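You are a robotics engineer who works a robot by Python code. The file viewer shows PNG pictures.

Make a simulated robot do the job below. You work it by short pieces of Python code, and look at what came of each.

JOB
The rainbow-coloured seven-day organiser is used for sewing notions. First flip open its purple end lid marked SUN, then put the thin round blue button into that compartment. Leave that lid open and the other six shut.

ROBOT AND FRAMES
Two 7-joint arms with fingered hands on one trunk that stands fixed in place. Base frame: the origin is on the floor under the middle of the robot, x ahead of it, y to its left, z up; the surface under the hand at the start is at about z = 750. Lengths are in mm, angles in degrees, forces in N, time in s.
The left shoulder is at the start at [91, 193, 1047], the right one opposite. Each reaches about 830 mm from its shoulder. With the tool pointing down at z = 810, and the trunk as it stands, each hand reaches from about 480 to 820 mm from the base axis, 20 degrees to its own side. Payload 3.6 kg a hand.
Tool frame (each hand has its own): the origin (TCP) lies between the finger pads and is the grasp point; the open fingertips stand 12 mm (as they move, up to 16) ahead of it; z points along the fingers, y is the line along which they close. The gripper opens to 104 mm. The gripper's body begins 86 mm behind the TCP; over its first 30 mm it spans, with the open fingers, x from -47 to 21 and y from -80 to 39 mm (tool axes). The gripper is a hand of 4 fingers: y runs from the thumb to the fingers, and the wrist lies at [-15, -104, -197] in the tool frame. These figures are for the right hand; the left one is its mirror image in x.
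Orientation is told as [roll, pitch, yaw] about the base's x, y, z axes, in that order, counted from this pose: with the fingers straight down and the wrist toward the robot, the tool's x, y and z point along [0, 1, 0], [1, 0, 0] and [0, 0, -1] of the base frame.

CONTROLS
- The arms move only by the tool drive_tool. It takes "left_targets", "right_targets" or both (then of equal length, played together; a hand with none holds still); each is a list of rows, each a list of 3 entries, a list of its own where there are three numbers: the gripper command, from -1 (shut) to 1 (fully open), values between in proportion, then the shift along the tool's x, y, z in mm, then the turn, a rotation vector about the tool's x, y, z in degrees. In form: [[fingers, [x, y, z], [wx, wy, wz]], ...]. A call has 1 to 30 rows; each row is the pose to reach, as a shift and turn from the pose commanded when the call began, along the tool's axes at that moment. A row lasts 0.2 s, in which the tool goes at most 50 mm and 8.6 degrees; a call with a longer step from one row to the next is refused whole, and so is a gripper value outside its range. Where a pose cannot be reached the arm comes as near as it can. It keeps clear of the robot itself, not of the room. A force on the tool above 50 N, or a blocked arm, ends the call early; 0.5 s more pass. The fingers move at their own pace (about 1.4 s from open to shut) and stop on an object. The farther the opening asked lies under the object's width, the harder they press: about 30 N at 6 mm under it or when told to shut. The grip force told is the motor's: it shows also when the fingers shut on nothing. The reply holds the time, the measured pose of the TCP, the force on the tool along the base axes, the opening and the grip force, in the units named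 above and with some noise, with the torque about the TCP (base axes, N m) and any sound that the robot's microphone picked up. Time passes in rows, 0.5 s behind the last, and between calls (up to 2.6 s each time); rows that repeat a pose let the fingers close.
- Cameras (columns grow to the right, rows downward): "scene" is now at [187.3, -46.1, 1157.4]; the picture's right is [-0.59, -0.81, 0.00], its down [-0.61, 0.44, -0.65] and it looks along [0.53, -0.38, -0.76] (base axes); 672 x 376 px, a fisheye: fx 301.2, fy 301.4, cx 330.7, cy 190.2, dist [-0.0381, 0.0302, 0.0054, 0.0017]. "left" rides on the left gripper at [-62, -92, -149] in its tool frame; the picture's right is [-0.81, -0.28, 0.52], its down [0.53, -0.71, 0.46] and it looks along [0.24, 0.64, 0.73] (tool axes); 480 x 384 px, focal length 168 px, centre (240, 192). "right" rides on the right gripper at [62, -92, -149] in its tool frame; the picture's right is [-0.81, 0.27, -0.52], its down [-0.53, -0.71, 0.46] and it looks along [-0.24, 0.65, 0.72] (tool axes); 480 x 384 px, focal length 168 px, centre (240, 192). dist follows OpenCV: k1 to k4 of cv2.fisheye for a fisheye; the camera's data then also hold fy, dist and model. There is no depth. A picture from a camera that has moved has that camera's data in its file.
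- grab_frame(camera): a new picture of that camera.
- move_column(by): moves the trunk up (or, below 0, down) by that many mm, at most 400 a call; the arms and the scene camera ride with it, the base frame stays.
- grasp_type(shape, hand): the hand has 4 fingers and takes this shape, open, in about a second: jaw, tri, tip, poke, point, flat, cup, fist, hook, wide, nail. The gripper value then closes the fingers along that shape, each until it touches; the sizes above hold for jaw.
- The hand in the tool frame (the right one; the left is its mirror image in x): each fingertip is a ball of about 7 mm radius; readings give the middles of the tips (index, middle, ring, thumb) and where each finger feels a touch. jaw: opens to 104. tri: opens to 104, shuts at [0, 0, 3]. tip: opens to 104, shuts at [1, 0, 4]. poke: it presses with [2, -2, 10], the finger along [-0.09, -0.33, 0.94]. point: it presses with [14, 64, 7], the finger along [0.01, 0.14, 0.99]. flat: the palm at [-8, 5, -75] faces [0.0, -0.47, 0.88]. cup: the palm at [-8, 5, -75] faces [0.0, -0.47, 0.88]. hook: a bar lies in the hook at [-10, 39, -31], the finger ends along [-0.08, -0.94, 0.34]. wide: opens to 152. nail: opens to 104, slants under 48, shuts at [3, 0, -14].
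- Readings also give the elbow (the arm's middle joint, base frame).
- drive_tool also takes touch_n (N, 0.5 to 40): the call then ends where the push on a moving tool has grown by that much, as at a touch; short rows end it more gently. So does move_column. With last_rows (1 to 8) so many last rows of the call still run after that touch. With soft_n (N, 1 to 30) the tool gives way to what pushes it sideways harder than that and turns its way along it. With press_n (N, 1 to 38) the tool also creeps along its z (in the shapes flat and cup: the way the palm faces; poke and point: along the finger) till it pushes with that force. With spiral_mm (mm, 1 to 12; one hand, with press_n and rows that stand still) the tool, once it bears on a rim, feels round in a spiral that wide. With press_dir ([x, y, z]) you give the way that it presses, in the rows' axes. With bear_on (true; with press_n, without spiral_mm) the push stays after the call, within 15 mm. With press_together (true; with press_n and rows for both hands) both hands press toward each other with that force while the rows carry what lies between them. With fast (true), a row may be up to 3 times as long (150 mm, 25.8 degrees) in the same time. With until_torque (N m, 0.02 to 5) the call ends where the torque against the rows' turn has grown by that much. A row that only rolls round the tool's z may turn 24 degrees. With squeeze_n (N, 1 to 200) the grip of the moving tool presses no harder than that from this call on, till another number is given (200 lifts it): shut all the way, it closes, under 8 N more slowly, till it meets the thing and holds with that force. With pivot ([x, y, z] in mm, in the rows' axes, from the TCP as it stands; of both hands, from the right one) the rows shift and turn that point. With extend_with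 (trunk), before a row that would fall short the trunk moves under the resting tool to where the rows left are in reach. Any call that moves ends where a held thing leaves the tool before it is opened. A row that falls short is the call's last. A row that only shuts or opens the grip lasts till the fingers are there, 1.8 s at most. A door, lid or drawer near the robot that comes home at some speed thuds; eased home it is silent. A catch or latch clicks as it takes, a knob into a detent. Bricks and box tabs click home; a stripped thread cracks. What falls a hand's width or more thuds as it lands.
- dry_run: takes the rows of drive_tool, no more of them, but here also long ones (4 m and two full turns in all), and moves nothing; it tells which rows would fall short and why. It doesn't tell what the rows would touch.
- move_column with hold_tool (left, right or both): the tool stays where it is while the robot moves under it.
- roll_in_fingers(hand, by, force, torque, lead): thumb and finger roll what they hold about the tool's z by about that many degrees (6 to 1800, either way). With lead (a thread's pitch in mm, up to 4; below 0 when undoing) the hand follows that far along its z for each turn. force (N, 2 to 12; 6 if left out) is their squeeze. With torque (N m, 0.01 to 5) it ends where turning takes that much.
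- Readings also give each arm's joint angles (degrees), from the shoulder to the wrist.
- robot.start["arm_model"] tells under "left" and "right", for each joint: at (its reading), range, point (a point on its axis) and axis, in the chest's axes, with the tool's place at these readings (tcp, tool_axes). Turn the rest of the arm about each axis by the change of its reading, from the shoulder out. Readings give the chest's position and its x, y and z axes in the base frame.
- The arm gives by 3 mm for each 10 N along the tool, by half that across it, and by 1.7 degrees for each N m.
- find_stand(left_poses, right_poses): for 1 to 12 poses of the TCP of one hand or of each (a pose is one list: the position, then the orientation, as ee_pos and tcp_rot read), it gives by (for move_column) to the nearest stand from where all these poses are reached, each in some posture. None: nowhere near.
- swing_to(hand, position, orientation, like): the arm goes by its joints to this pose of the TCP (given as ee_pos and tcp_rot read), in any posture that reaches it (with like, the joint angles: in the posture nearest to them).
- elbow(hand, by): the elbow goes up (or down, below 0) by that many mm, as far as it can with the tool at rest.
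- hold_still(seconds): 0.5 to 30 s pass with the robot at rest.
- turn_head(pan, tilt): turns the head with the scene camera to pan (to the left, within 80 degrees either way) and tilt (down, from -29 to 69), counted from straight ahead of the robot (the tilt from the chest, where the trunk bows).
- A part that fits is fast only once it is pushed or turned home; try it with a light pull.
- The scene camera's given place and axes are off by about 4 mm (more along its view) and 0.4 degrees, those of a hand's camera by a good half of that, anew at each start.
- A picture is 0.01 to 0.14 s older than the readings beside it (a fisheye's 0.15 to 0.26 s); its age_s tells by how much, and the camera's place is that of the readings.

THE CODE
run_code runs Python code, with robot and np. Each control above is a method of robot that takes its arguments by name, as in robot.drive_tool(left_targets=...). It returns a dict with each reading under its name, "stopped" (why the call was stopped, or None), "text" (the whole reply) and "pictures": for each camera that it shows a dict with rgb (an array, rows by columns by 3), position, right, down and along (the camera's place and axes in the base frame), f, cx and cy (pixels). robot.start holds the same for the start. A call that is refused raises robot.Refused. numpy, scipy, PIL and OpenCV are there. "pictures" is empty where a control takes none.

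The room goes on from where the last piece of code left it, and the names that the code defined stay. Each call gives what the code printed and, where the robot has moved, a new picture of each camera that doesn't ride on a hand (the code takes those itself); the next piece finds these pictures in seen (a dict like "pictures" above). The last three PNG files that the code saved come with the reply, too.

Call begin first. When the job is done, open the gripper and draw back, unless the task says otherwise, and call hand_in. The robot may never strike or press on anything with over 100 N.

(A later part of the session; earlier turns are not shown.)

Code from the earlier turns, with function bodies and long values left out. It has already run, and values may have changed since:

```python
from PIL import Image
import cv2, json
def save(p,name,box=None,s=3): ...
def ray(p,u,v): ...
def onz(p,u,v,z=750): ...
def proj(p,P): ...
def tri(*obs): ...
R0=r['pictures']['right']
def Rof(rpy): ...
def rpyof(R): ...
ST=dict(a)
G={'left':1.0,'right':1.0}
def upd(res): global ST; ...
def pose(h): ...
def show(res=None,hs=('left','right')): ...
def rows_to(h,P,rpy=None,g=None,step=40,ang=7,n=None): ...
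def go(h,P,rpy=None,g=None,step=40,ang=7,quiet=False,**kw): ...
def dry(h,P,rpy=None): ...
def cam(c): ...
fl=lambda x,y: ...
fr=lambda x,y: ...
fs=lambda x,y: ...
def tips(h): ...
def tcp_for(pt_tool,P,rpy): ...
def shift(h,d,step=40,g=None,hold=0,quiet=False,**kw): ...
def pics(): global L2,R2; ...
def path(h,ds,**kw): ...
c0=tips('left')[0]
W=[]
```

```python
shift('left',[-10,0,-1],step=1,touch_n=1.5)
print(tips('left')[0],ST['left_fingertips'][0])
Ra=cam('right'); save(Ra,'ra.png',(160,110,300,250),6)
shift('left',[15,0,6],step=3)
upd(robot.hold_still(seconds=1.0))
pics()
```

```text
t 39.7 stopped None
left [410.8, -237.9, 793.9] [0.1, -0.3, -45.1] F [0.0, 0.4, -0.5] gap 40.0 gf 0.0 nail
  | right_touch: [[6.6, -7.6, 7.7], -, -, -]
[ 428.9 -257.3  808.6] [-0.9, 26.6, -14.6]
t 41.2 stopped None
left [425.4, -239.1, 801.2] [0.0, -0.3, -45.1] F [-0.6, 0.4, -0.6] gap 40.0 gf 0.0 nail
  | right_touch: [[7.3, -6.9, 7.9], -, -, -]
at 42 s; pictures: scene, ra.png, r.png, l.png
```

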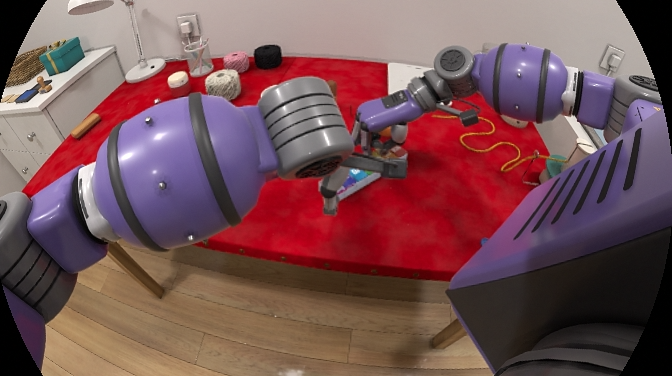

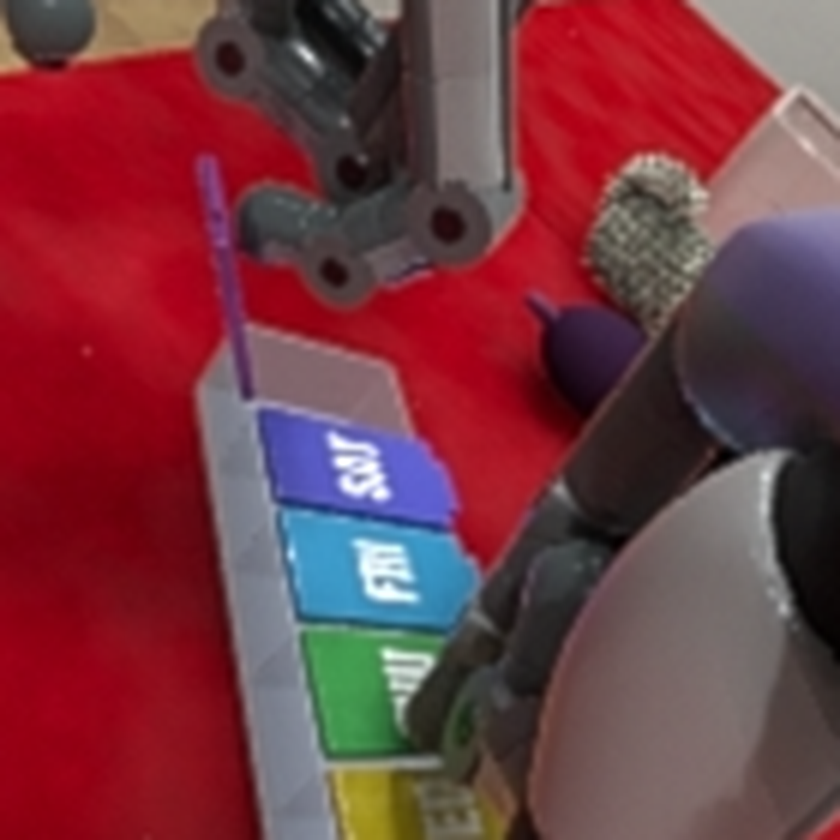

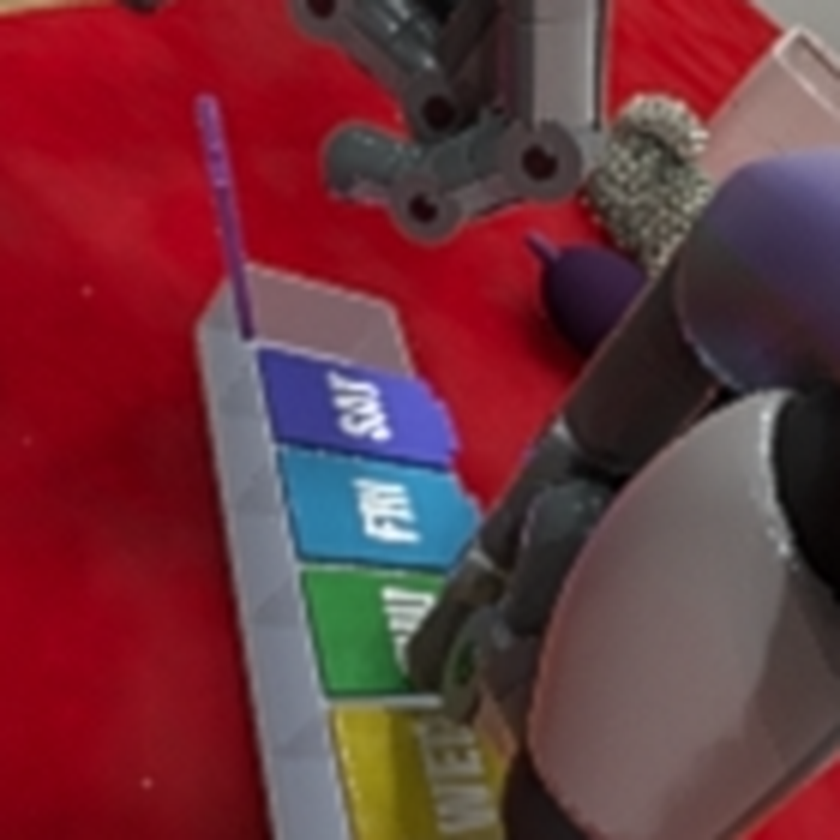

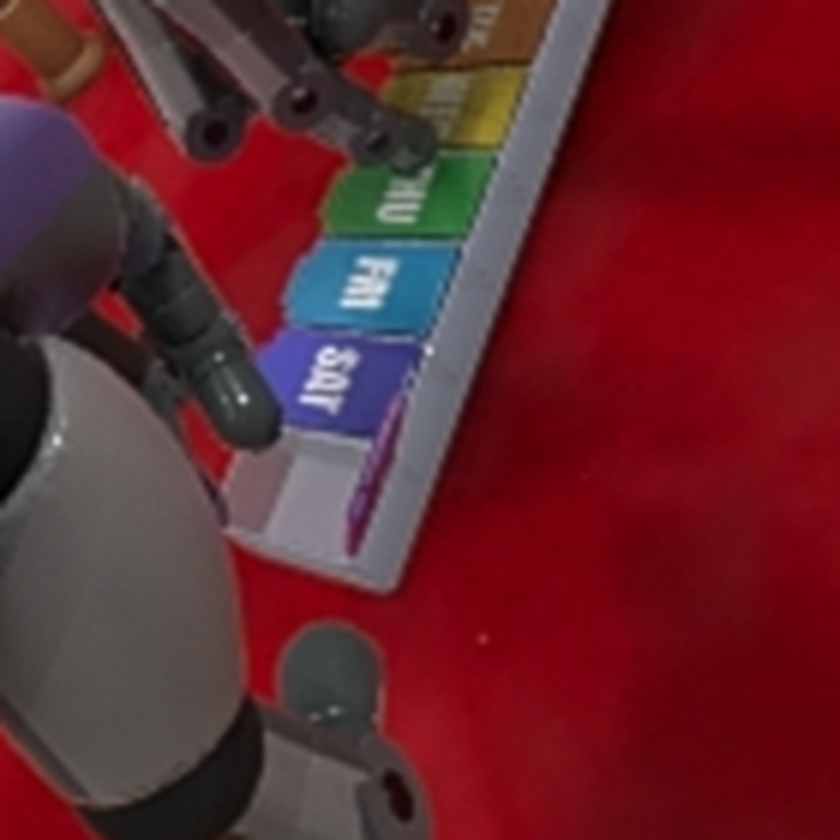

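```python
shift('left',[15,15,45],step=15)
shift('right',[0,0,14],step=1.5)
print(ST['right_fingertips'][0])
shift('right',[0,-10,70],step=20)
R2=cam('right'); save(R2,'r.png',s=2.5)
L3=cam('left'); save(L3,'l.png',(200,130,340,290),7)
```

```text
t 43.5 stopped None
left [441.7, -224.1, 846.1] [0.0, -0.3, -45.1] F [-0.2, -0.4, -0.1] gap 40.0 gf 0.0 nail
  | right_touch: [[6.3, -6.6, 7.5], -, -, -]
t 45.7 stopped None
right [466.1, -338.2, 795.4] [-0.3, -12.0, 60.2] F [0.2, -0.1, -0.4] gap 0.2 gf 0.0 poke
[2.6, 0.2, 3.0]
t 47.0 stopped None
right [467.0, -348.5, 866.3] [-0.3, -12.0, 60.2] F [0.0, 0.3, 0.2] gap 0.2 gf 0.0 poke
at 47 s; pictures: scene, r.png, l.png
```

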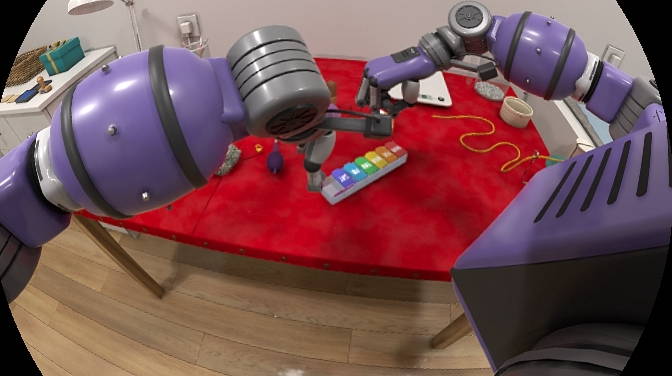

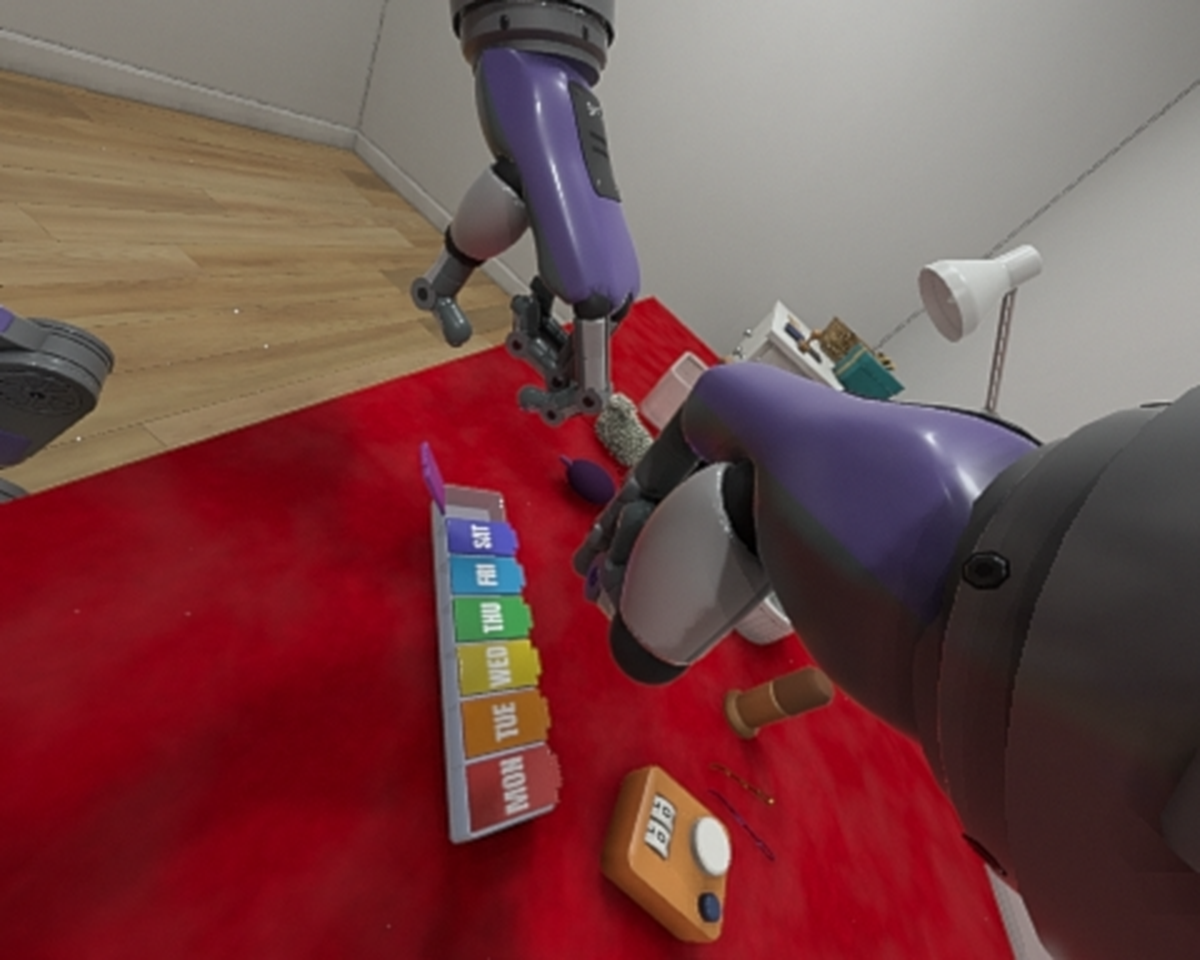

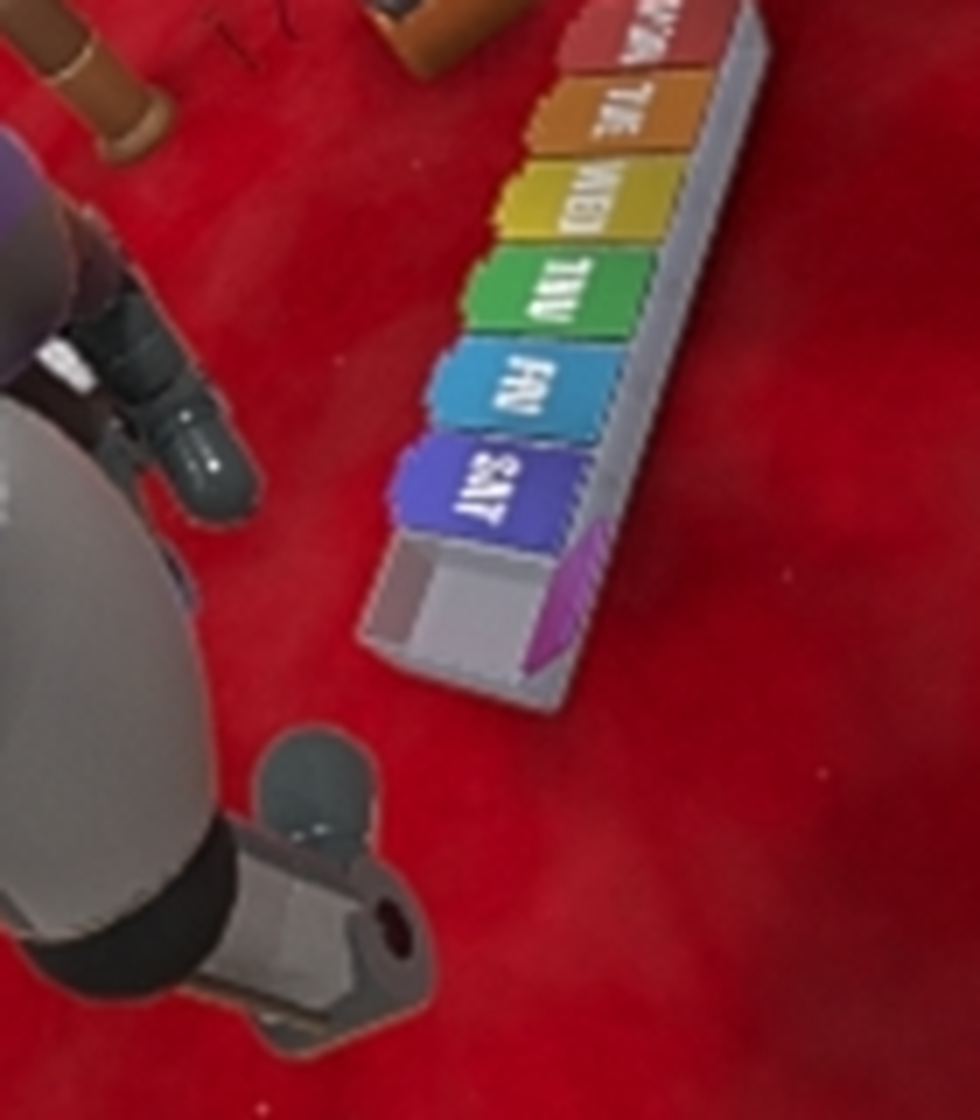

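```python
go('left',[470,-110,900],[0,0,-45])
for yaw in (0,20,40,60,90):
    print('yaw',yaw,robot.find_stand(right_poses=[[215,-401,745,0,0,yaw],[215,-401,850,0,0,yaw]])['text'])
    dry('right',[215,-401,745],[0,0,yaw])
save(R0,'r.png',(100,270,340,384),5)
for nm,(u,v,z) in {'edge1':(112,250,750),'edge2':(127,380,750),'winder base':(200,378,750),'guide foot':(239,342,750)}.items(): print(nm,onz(R0,u,v,z))
```

```text
t 48.3 stopped None
left [470.2, -109.0, 900.9] [0.1, 0.1, -45.0] F [-0.4, -0.1, 0.1] gap 40.0 gf 0.2 nail
yaw 0 by: 100.0
every row is in reach
right fingertips at the last pose, as now bent (base frame): [[215.0, -397.0, 743.0], [211.0, -409.0, 793.0], [208.0, -425.0, 801.0], [212.0, -394.0, 787.0]]
yaw 20 by: 0.0
every row is in reach
right fingertips at the last pose, as now bent (base frame): [[214.0, -398.0, 743.0], [214.0, -410.0, 793.0], [217.0, -426.0, 801.0], [210.0, -396.0, 787.0]]
yaw 40 by: 0.0
every row is in reach
right fingertips at the last pose, as now bent (base frame): [[213.0, -398.0, 743.0], [218.0, -410.0, 793.0], [226.0, -424.0, 801.0], [209.0, -398.0, 787.0]]
yaw 60 by: 0.0
every row is in reach
right fingertips at the last pose, as now bent (base frame): [[212.0, -399.0, 743.0], [221.0, -408.0, 793.0], [233.0, -419.0, 801.0], [208.0, -400.0, 787.0]]
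yaw 90 by: 0.0
every row is in reach
right fingertips at the last pose, as now bent (base frame): [[212.0, -400.0, 743.0], [224.0, -404.0, 793.0], [240.0, -408.0, 801.0], [209.0, -403.0, 787.0]]
edge1 [ 261.6 -282.3  750. ]
edge2 [  95.1 -437.   750. ]
winder base [ 122.2 -569.6  750. ]
guide foot [ 196.7 -641.5  750. ]
at 48 s; pictures: scene, r.png
```

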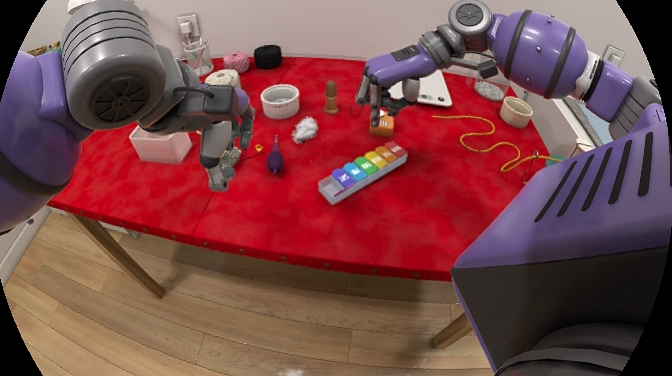

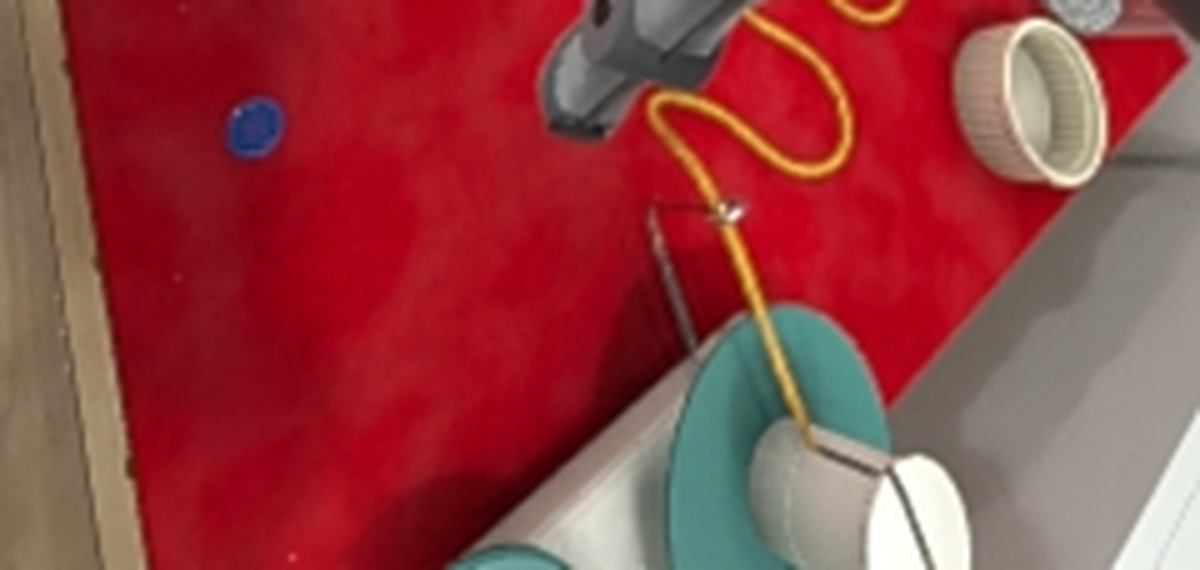

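```python
dry('left',[430,-130,900],[0,0,-95])
go('left',[430,-130,900],[0,0,-95])
L4=cam('left'); save(L4,'l.png',s=2.5)
print(ST['right_elbow'],ST['left_elbow'])
```

```text
left hand would fall short: row 5, 6 (row 5: joint 7 at its end (1 is at the shoulder); short by 5.0 mm and 6.0 degrees; another posture of the arm reaches the last pose; with extend_with the robot looks for a place from which the rows are in reach)
left fingertips at the last pose, as now bent (base frame): [[426.0, -156.0, 914.0], [439.0, -126.0, 947.0], [455.0, -124.0, 955.0], [430.0, -101.0, 915.0]]
t 50.0 stopped None
left [440.5, -124.2, 900.9] [0.0, 0.1, -80.6] F [-0.2, -0.4, 0.5] gap 40.0 gf 0.1 nail
  | left hand out of reach, approached as far as the arm can: row 7 (row 7: joint 7 at its end (1 is at the shoulder); short by 7.0 mm and 8.0 degrees)
[121.8, -507.0, 1038.8] [398.3, 258.5, 1043.2]
at 50 s; pictures: scene, l.png
```

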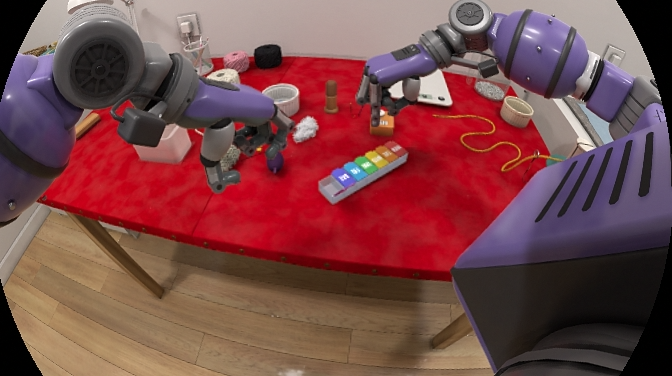

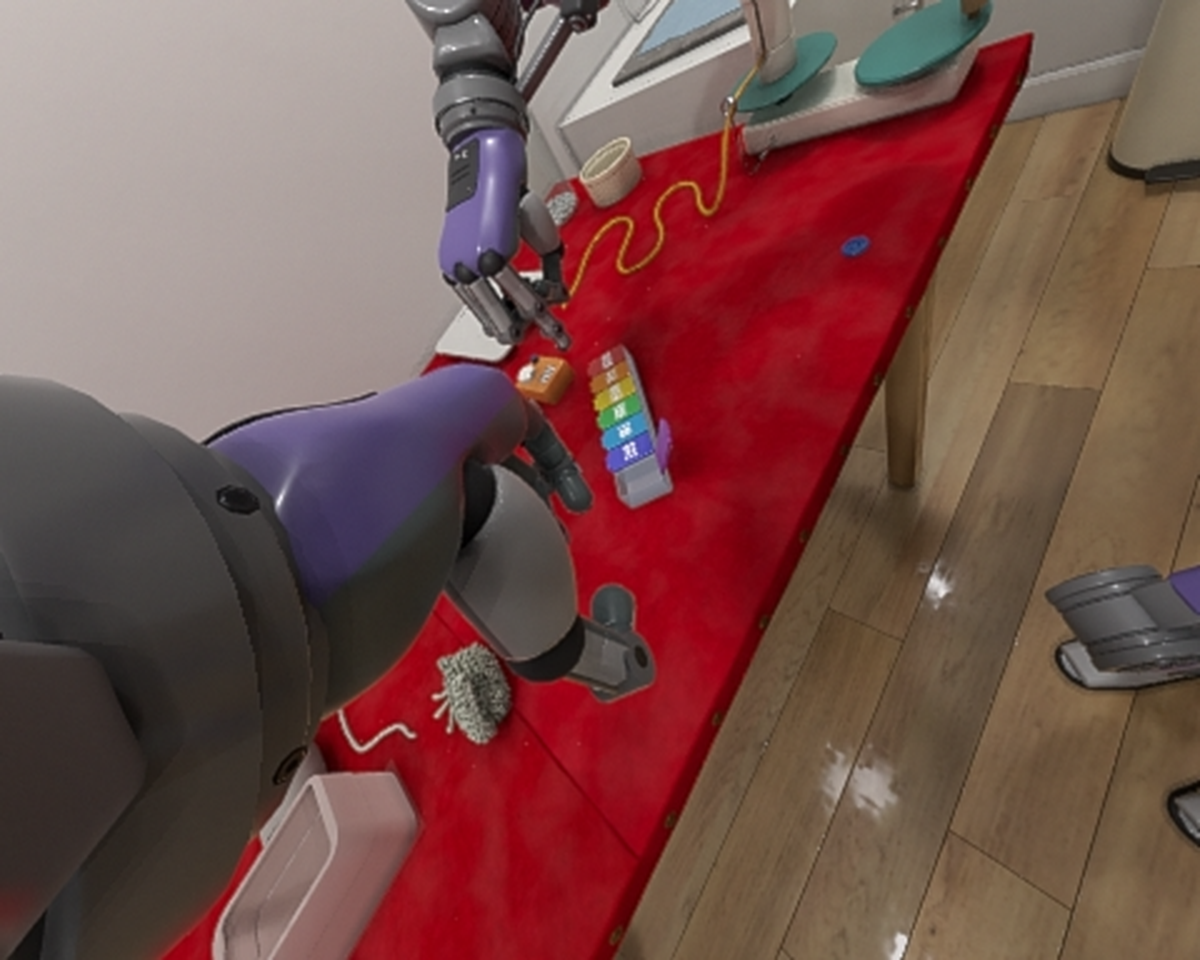

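```python
print('button',tri((R0,150.9,295.5),(L4,855/2.5,246/2.5)),onz(L4,855/2.5,246/2.5,752))
Xs,e=tri((R0,258,366),(L4,775/2.5,66/2.5)); print('spindle foot',Xs,e)
for z in (860,880,900,920,940): print(z,onz(R0,284,376,z))
print('disc',onz(L4,925/2.5,42/2.5,790))
upd(robot.grasp_type(shape='nail',hand='right')); G['right']=1.0
go('right',[400,-380,900],[0,0,45],g=-0.3)
print(ST['right_elbow'],ST['right_joint angles'])
go('right',[300,-400,900],[0,0,35])
print(ST['right_elbow'],ST['right_joint angles'],ST['right_fingertips'])
R3=cam('right'); save(R3,'r.png',s=2)
L5=cam('left'); save(L5,'l.png',(200,0,480,200),4)
```

```text
button (array([ 214.7, -401.6,  754. ]), [0.1, 0.1]) [ 213.6 -404.   752. ]
spindle foot [ 172.8 -653.2  820.9] [0.8, 0.8]
860 [ 173.4 -686.5  860. ]
880 [ 174.6 -667.3  880. ]
900 [ 175.7 -648.2  900. ]
920 [ 176.8 -629.   920. ]
940 [ 178.  -609.9  940. ]
disc [  70.8 -565.9  790. ]
t 51.9 stopped None
right [401.8, -379.8, 900.3] [0.2, -0.3, 44.5] F [0.7, 0.5, 0.1] gap 42.5 gf 0.0 nail
[64.6, -504.3, 1010.3] [-16.9, 77.2, 69.0, 115.2, 108.4, -75.3, -30.1]
t 53.2 stopped None
right [297.9, -398.0, 902.3] [0.1, 0.4, 35.4] F [0.4, -0.9, -0.1] gap 36.6 gf 0.1 nail
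[-27.1, -470.7, 950.9] [-19.6, 56.9, 85.5, 128.7, 107.6, -87.8, -24.5] [[1.7, 25.2, -13.6], [-8.5, -3.2, -47.1], [-24.4, -7.1, -54.7], [1.5, -26.0, -14.8]]
at 53 s; pictures: scene, r.png, l.png
```

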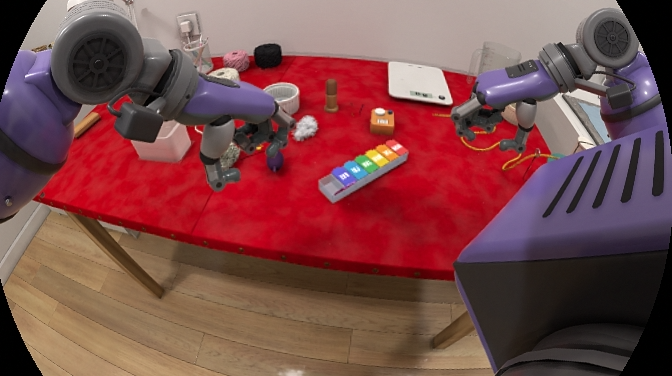

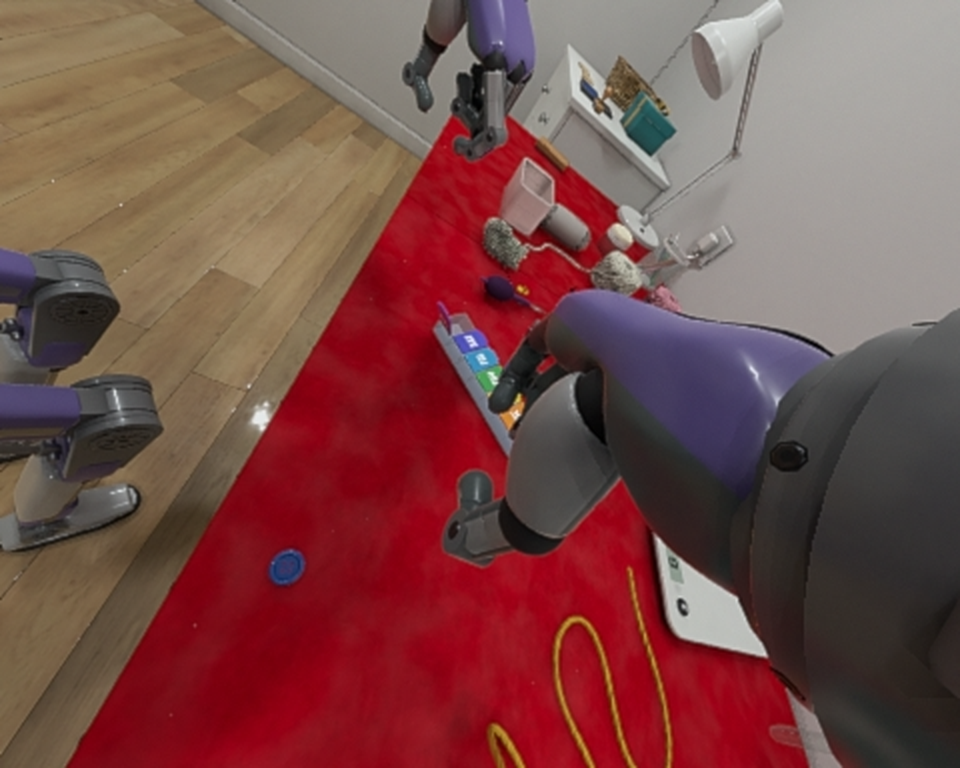

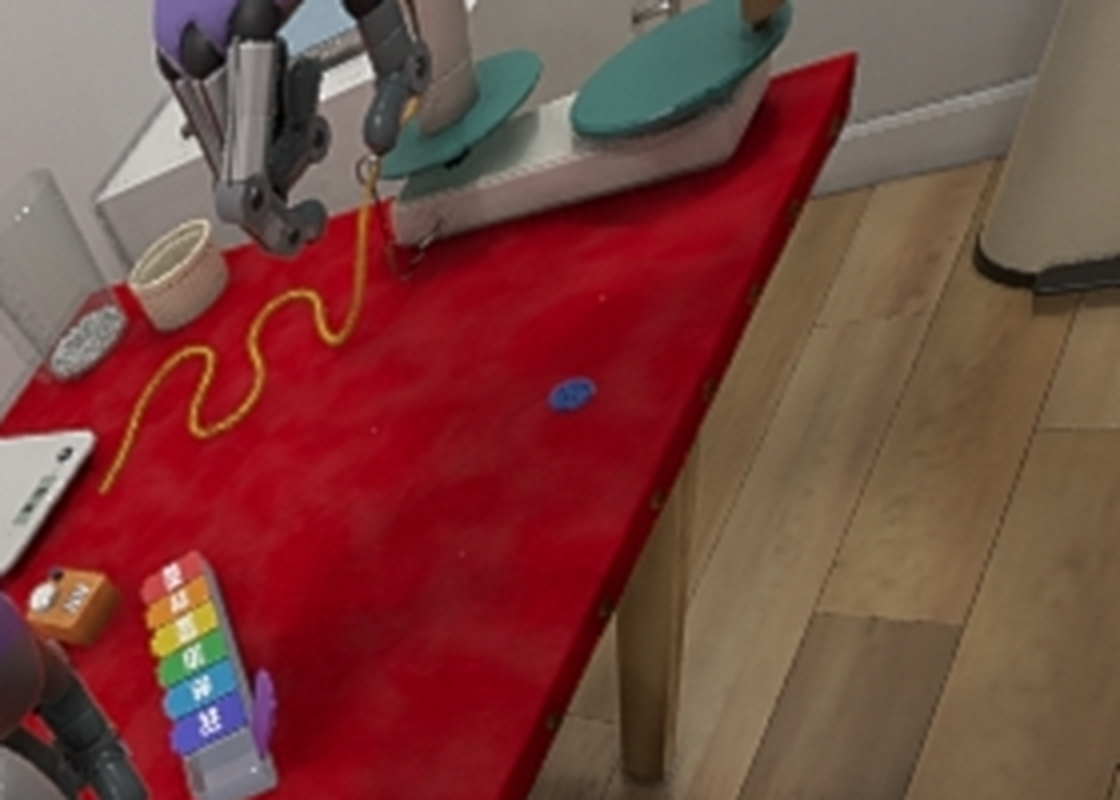

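```python
upd(robot.move_column(by=100)); show()
print(ST['right_elbow'],ST['right_joint angles'],ST['chest position'])
go('right',[225,-401,900],[0,0,35])
print(ST['right_elbow'],ST['right_joint angles'])
go('right',[215,-401,820],[0,0,35])
print(ST['right_elbow'],ST['right_joint angles'],ST['right_fingertips'],ST['right_finger_gap'])
R4=cam('right'); save(R4,'r.png',s=2.5)
L5=cam('left'); save(L5,'l.png',(200,0,480,200),4)
```

```text
t 54.9 stopped None
left [436.5, -124.5, 1023.6] [4.6, -0.7, -80.5] F [-0.1, -0.4, 0.1] gap 40.0 gf 0.0 nail
right [298.0, -401.7, 999.7] [-0.1, 0.2, 35.5] F [0.0, 0.2, -0.8] gap 36.6 gf 0.0 nail
[8.0, -469.1, 1003.6] [-1.0, 57.1, 71.4, 126.5, 101.5, -99.3, -20.8] [59.7, -0.4, 1141.6]
t 56.2 stopped None
right [226.3, -401.5, 903.9] [0.1, 0.2, 34.8] F [0.5, 0.8, 0.2] gap 36.6 gf 0.0 nail
[-77.6, -390.9, 947.3] [-11.6, 33.6, 73.0, 133.8, 94.9, -97.3, -38.2]
t 57.2 stopped None
right [215.7, -400.9, 817.1] [0.0, 0.0, 34.9] F [-0.8, -1.0, 0.1] gap 36.6 gf 0.0 nail
[-102.7, -337.4, 922.3] [-12.8, 23.4, 62.3, 129.3, 84.1, -90.4, -52.7] [[1.7, 25.2, -13.6], [-8.5, -3.2, -47.1], [-24.4, -7.1, -54.7], [1.5, -26.0, -14.8]] 36.6
at 57 s; pictures: scene, r.png, l.png
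```

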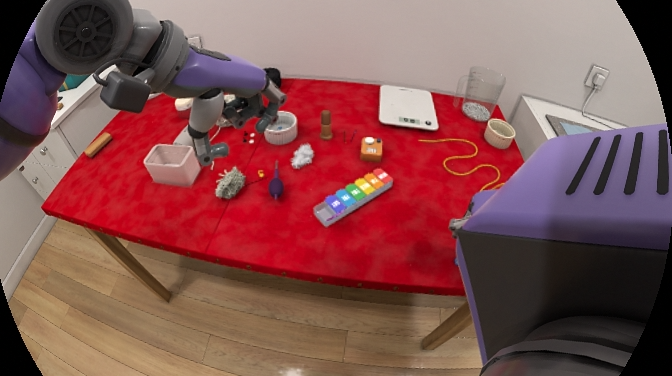

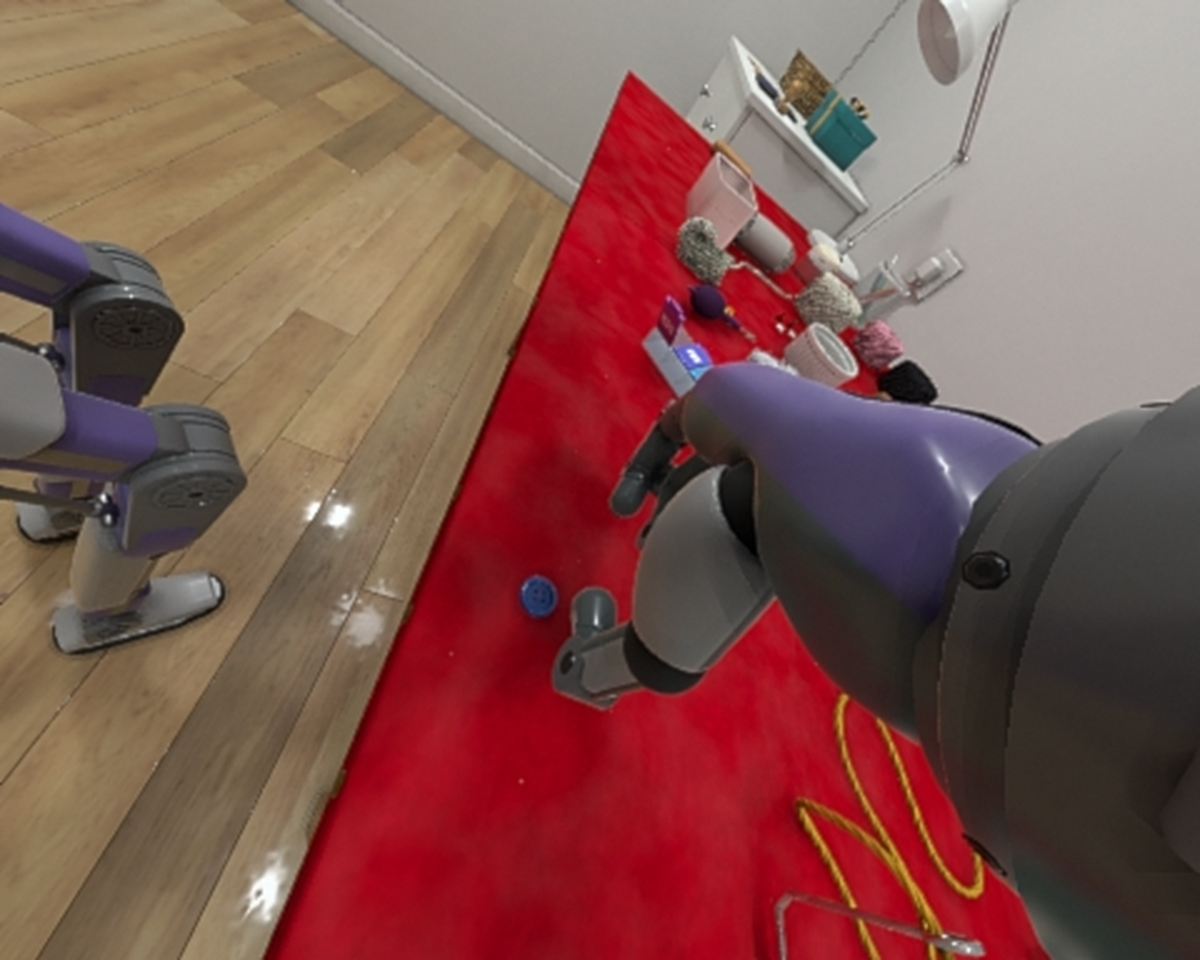

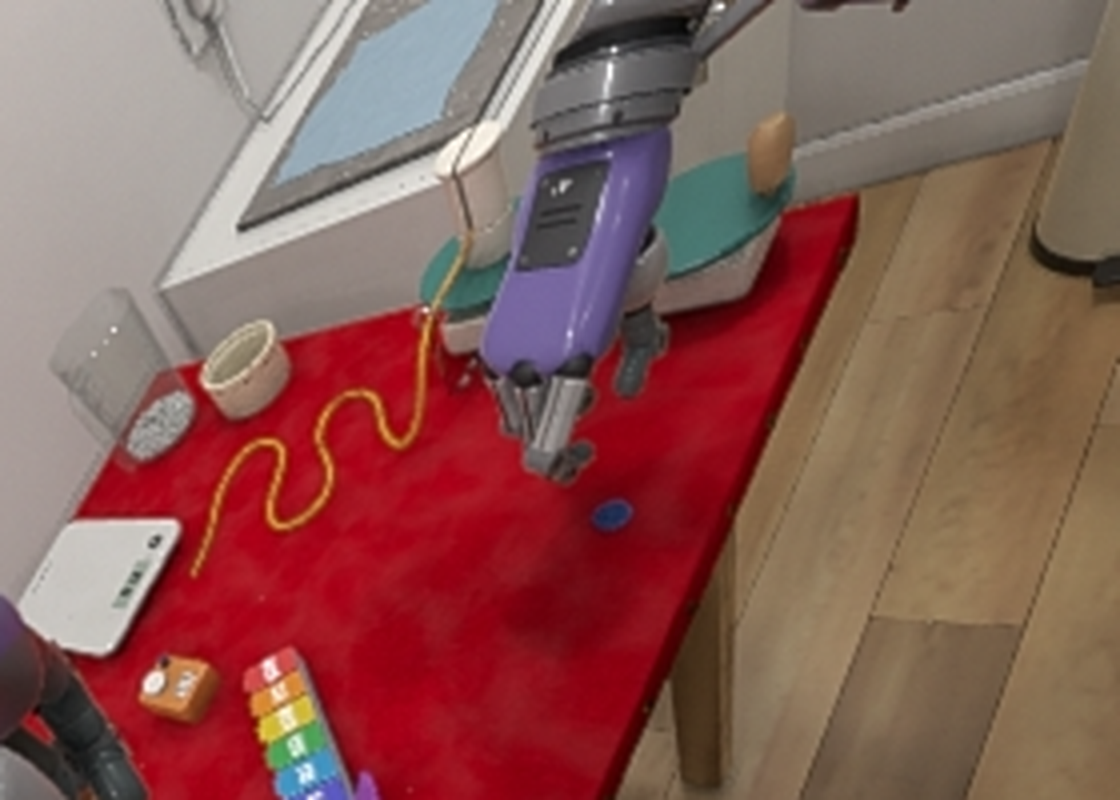

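```python
def blob(p,P,rad=14):
    u,v=proj(p,P); im=p['rgb'].astype(float)
    u0,v0=int(u-rad),int(v-rad); c=im[v0:v0+2*rad,u0:u0+2*rad]
    c=cv2.resize(c,None,fx=4,fy=4,interpolation=cv2.INTER_CUBIC)
    s=c[...,2]-c[...,0]
    bg=np.median(np.r_[s[0],s[-1],s[:,0],s[:,-1]]); fg=np.percentile(s[s>bg+50],60)
    m=(s>(bg+fg)/2).astype(np.uint8)
    cs,_=cv2.findContours(m,cv2.RETR_EXTERNAL,cv2.CHAIN_APPROX_NONE); k=max(cs,key=cv2.contourArea)[:,0,:]
    return np.c_[u0+(k[:,0]+.5)/4,v0+(k[:,1]+.5)/4]
def circ(p,k,z):
    Q=np.array([onz(p,u,v,z)[:2] for u,v in k]); A=np.c_[2*Q,np.ones(len(Q))]
    s=np.linalg.lstsq(A,(Q**2).sum(1),rcond=None)[0]; return np.r_[s[:2],z],2*np.sqrt(s[2]+s[0]**2+s[1]**2)
obs=[]
for nm,pp in (('R0',R0),('R3',R3),('R4',R4),('L4',L4),('L5',L5)):
    k=blob(pp,[215,-402,752]); c,d=circ(pp,k,751.5); print(nm,c,round(d,1)); obs.append((pp,*proj(pp,c)))
print(tri(*obs[:3]),tri(*obs))
save(R4,'r.png',(195,180,275,270),10)
```

```text
R0 [ 215.  -402.1  751.5] 22.0
R3 [ 216.2 -403.1  751.5] 21.9
R4 [ 217.  -402.9  751.5] 22.3
L4 [ 213.5 -403.5  751.5] 24.1
L5 [ 214.3 -401.2  751.5] 27.0
(array([ 215.5, -402.6,  754. ]), [1.0, 0.7, 0.3]) (array([ 215.2, -402.2,  752.6]), [0.3, 1.3, 1.3, 1.0, 1.6])
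at 57 s; pictures: r.png
```

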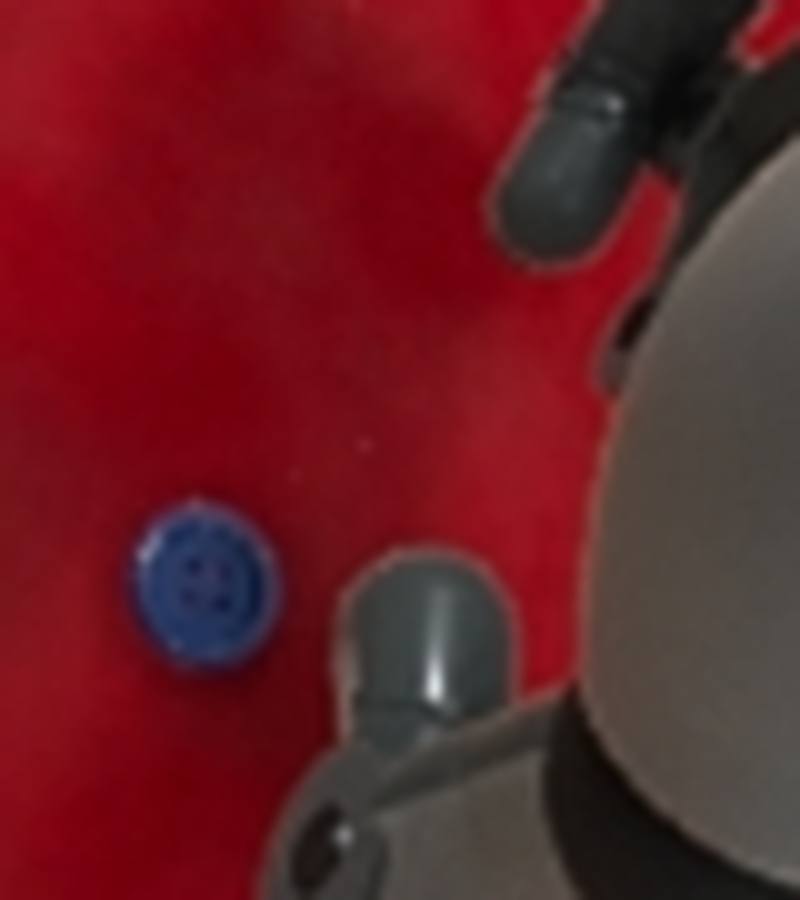

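```python
RP=[0,0,35]
go('right',[215,-402,785],RP,g=-0.37)
upd(robot.hold_still(seconds=0.5))
print(ST['right_fingertips'],ST['right_finger_gap'])
ft=np.array(ST['right_fingertips']); mid=(ft[0]+ft[3])/2
go('right',tcp_for(mid,[216.5,-402.8,765],RP),RP,step=5)
upd(robot.hold_still(seconds=0.5))
T=tips('right'); print(T[0],T[3],(T[0]+T[3])/2,ST['right_elbow'])
R5=cam('right'); k=blob(R5,[216,-402,752],18); print(circ(R5,k,751.5),circ(R5,k,752.5))
def mark(p,Ps,name,box,s):
    im=np.array(Image.fromarray(p['rgb']).crop(box).resize(((box[2]-box[0])*s,(box[3]-box[1])*s),Image.LANCZOS))
    for P in Ps:
        u,v=proj(p,P); cv2.drawMarker(im,(int((u-box[0])*s),int((v-box[1])*s)),(0,255,0),cv2.MARKER_CROSS,12,1)
    Image.fromarray(im).save(name)
mark(R5,[T[0],T[3],[*(T[0]+T[3])[:2]/2,752]],'r.png',(195,180,285,270),10)
```

```text
t 58.0 stopped None
right [214.3, -401.0, 786.8] [-0.2, 0.1, 35.3] F [1.1, 0.0, -0.1] gap 33.4 gf 0.1 nail
[[2.3, 24.4, -13.5], [-8.5, -3.2, -47.1], [-24.4, -7.1, -54.7], [1.9, -24.2, -14.8]] 33.4
t 60.4 stopped None
right [216.5, -405.8, 748.9] [0.0, 0.0, 34.8] F [-0.2, -0.1, 0.6] gap 33.6 gf 0.0 nail
[ 235.3 -389.8  762.6] [ 195.6 -417.9  763.9] [ 215.5 -403.8  763.2] [-101.1, -319.9, 909.1]
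(array([ 217.8, -402. ,  751.5]), np.float64(22.13307979062378)) (array([ 217. , -402.1,  752.5]), np.float64(21.980648111613984))
at 61 s; pictures: scene, r.png
```

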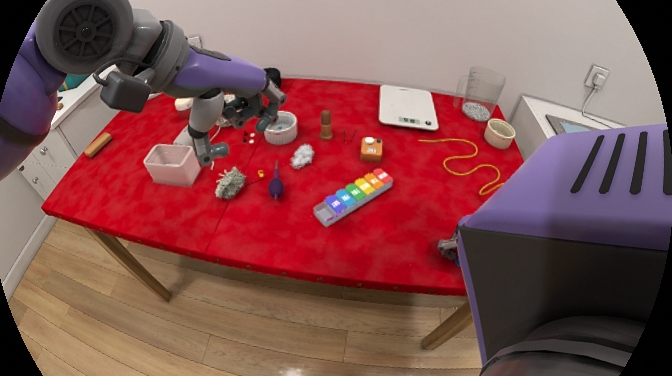

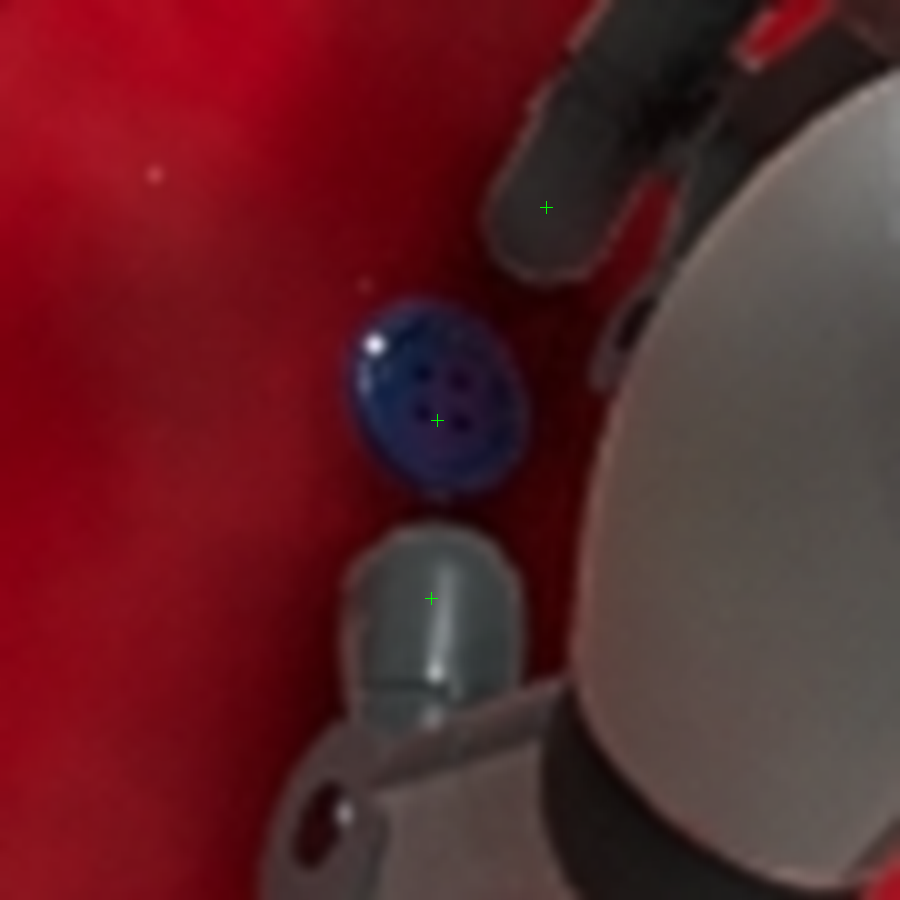

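```python
shift('right',[1.5,1.7,0],hold=1)
shift('right',[0,0,0],hold=7,press_n=3)
T=tips('right'); print(T[0],T[3],(T[0]+T[3])/2,ST['right_fingertips'])
R5=cam('right'); k=blob(R5,[216,-402,752],18); print(circ(R5,k,752))
mark(R5,[T[0],T[3],[*(T[0]+T[3])[:2]/2,752]],'r.png',(195,180,285,270),10)
```

```text
t 61.4 stopped None
right [217.6, -403.8, 749.5] [0.0, 0.0, 34.8] F [-0.3, -0.6, -0.1] gap 33.6 gf 0.1 nail
t 63.4 stopped None
right [217.3, -403.3, 742.5] [0.0, -0.1, 34.8] F [0.7, -0.4, 3.0] gap 33.6 gf 0.1 nail
  | left_mean force: [0.0, 0.05, 0.04]
  | right_mean force: [0.06, -0.18, 0.46]
  | right_touch: [[5.9, 19.8, -7.1], -, -, -]
[ 235.3 -389.5  756.7] [ 196.3 -415.6  757.3] [ 215.8 -402.5  757. ] [[1.1, 22.7, -14.2], [-8.5, -3.2, -47.1], [-24.4, -7.1, -54.7], [1.9, -24.2, -14.8]]
(array([ 217.1, -402.3,  752. ]), np.float64(21.798692060792124))
at 63 s; pictures: scene, r.png
```

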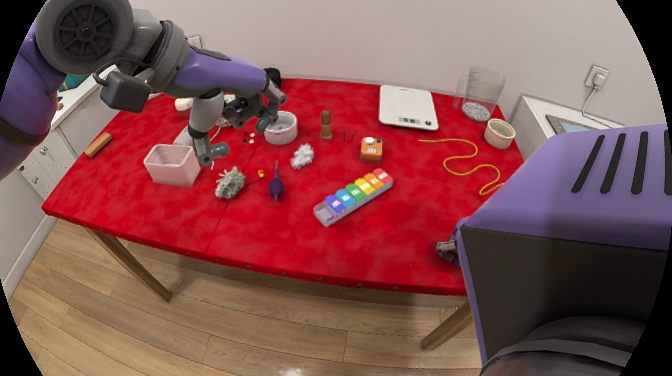

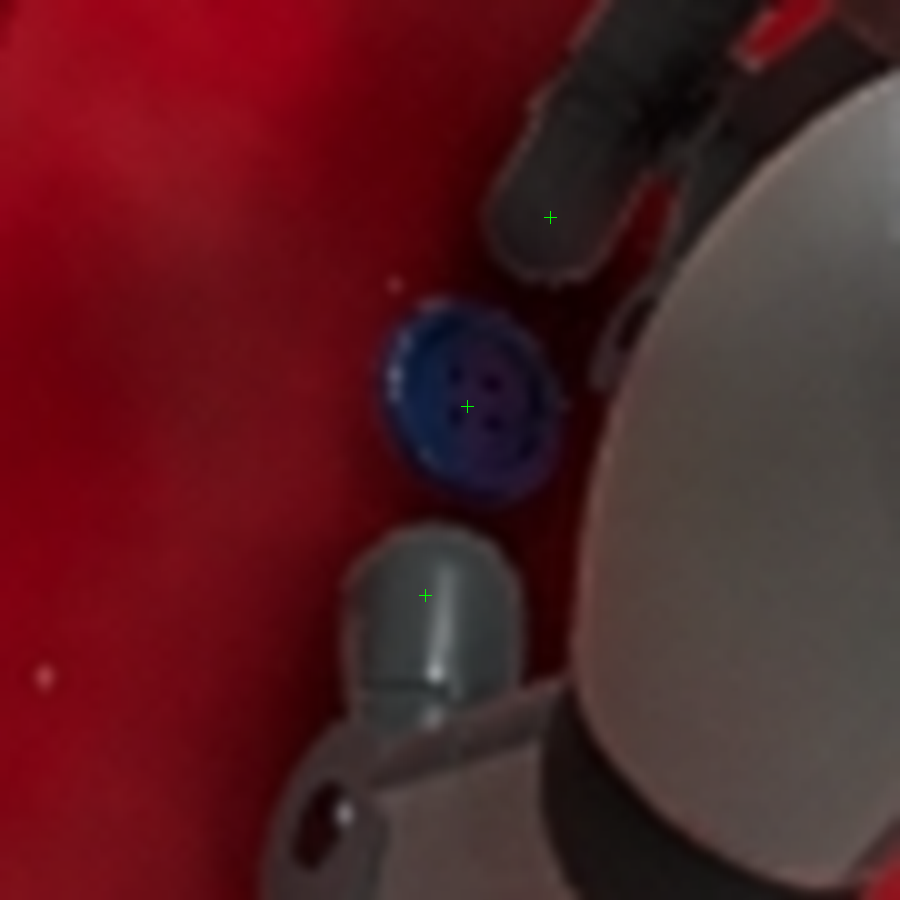

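```python
shift('right',[0,0,0],hold=3,press_n=3)
shift('right',[0,0,0],g=-1,hold=5,press_n=3,squeeze_n=5)
T=tips('right'); print(T[0],T[3],(T[0]+T[3])/2,ST['right_fingertips'])
R5=cam('right')
mark(R5,[T[0],T[3]],'r.png',(195,180,285,270),10)
```

```text
t 64.4 stopped None
right [217.4, -402.1, 743.2] [0.0, -0.2, 34.9] F [-1.4, -0.9, 4.7] gap 32.8 gf 0.1 nail
  | left_mean force: [0.04, -0.17, -0.12]
  | right_mean force: [-0.24, 0.25, 3.35]
  | right_touch: [[5.1, 19.3, -7.2], -, -, -]
t 66.4 stopped None
right [217.5, -403.1, 744.0] [0.1, 0.0, 34.7] F [-0.3, 0.5, 3.8] gap 15.9 gf 5.1 nail
  | left_mean force: [0.1, 0.25, -0.14]
  | right_mean force: [-0.27, -0.6, 3.9]
  | right_touch: [[1.5, 10.0, -9.8], -, -, [1.6, -11.1, -9.1]]
[ 228.2 -392.3  758.4] [ 202.5 -410.7  759.5] [ 215.3 -401.5  759. ] [[2.8, 14.9, -14.4], [-9.3, -3.1, -54.7], [-25.8, -7.0, -61.3], [2.3, -16.7, -15.5]]
at 66 s; pictures: scene, r.png
```

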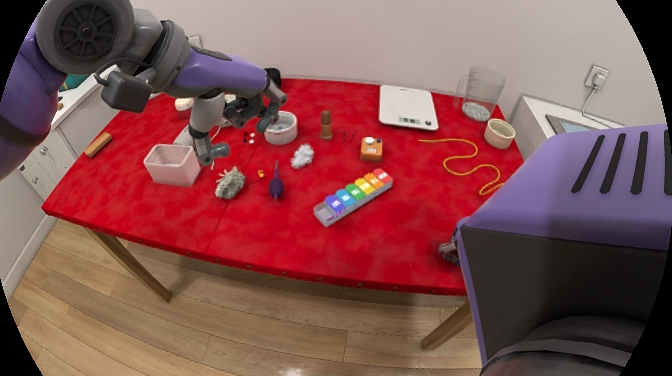

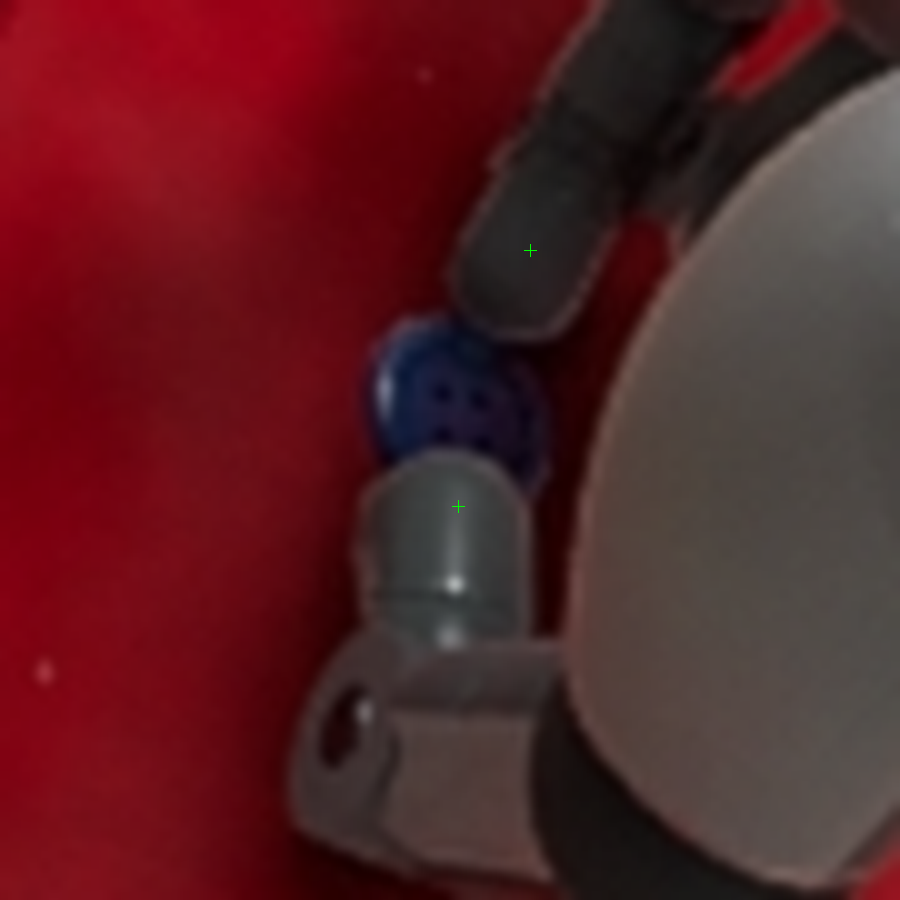

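```python
shift('right',[0,0,16],step=8,hold=2)
T=tips('right'); print(T[0],T[3],ST['right_fingertips'])
R5=cam('right')
mark(R5,[T[0],T[3]],'r.png',(195,180,285,270),10)
L5=cam('left'); u,v=proj(L5,(T[0]+T[3])/2); save(L5,'l.png',(int(u-35),int(v-35),int(u+35),int(v+25)),12)
```

```text
t 67.3 stopped None
right [215.9, -404.3, 759.3] [0.1, 0.0, 34.7] F [0.4, -0.6, -0.2] gap 15.3 gf 5.1 nail
  | left_mean force: [0.11, -0.13, -0.31]
  | right_mean force: [0.13, -0.08, 0.31]
  | right_touch: [[0.7, 10.0, -8.4], -, -, [0.1, -11.6, -8.4]]
[ 226.4 -393.   772.2] [ 200.9 -411.9  774.8] [[3.3, 15.1, -12.9], [-8.4, -2.5, -56.9], [-25.0, -4.7, -63.9], [2.3, -16.7, -15.5]]
at 67 s; pictures: scene, r.png, l.png
```

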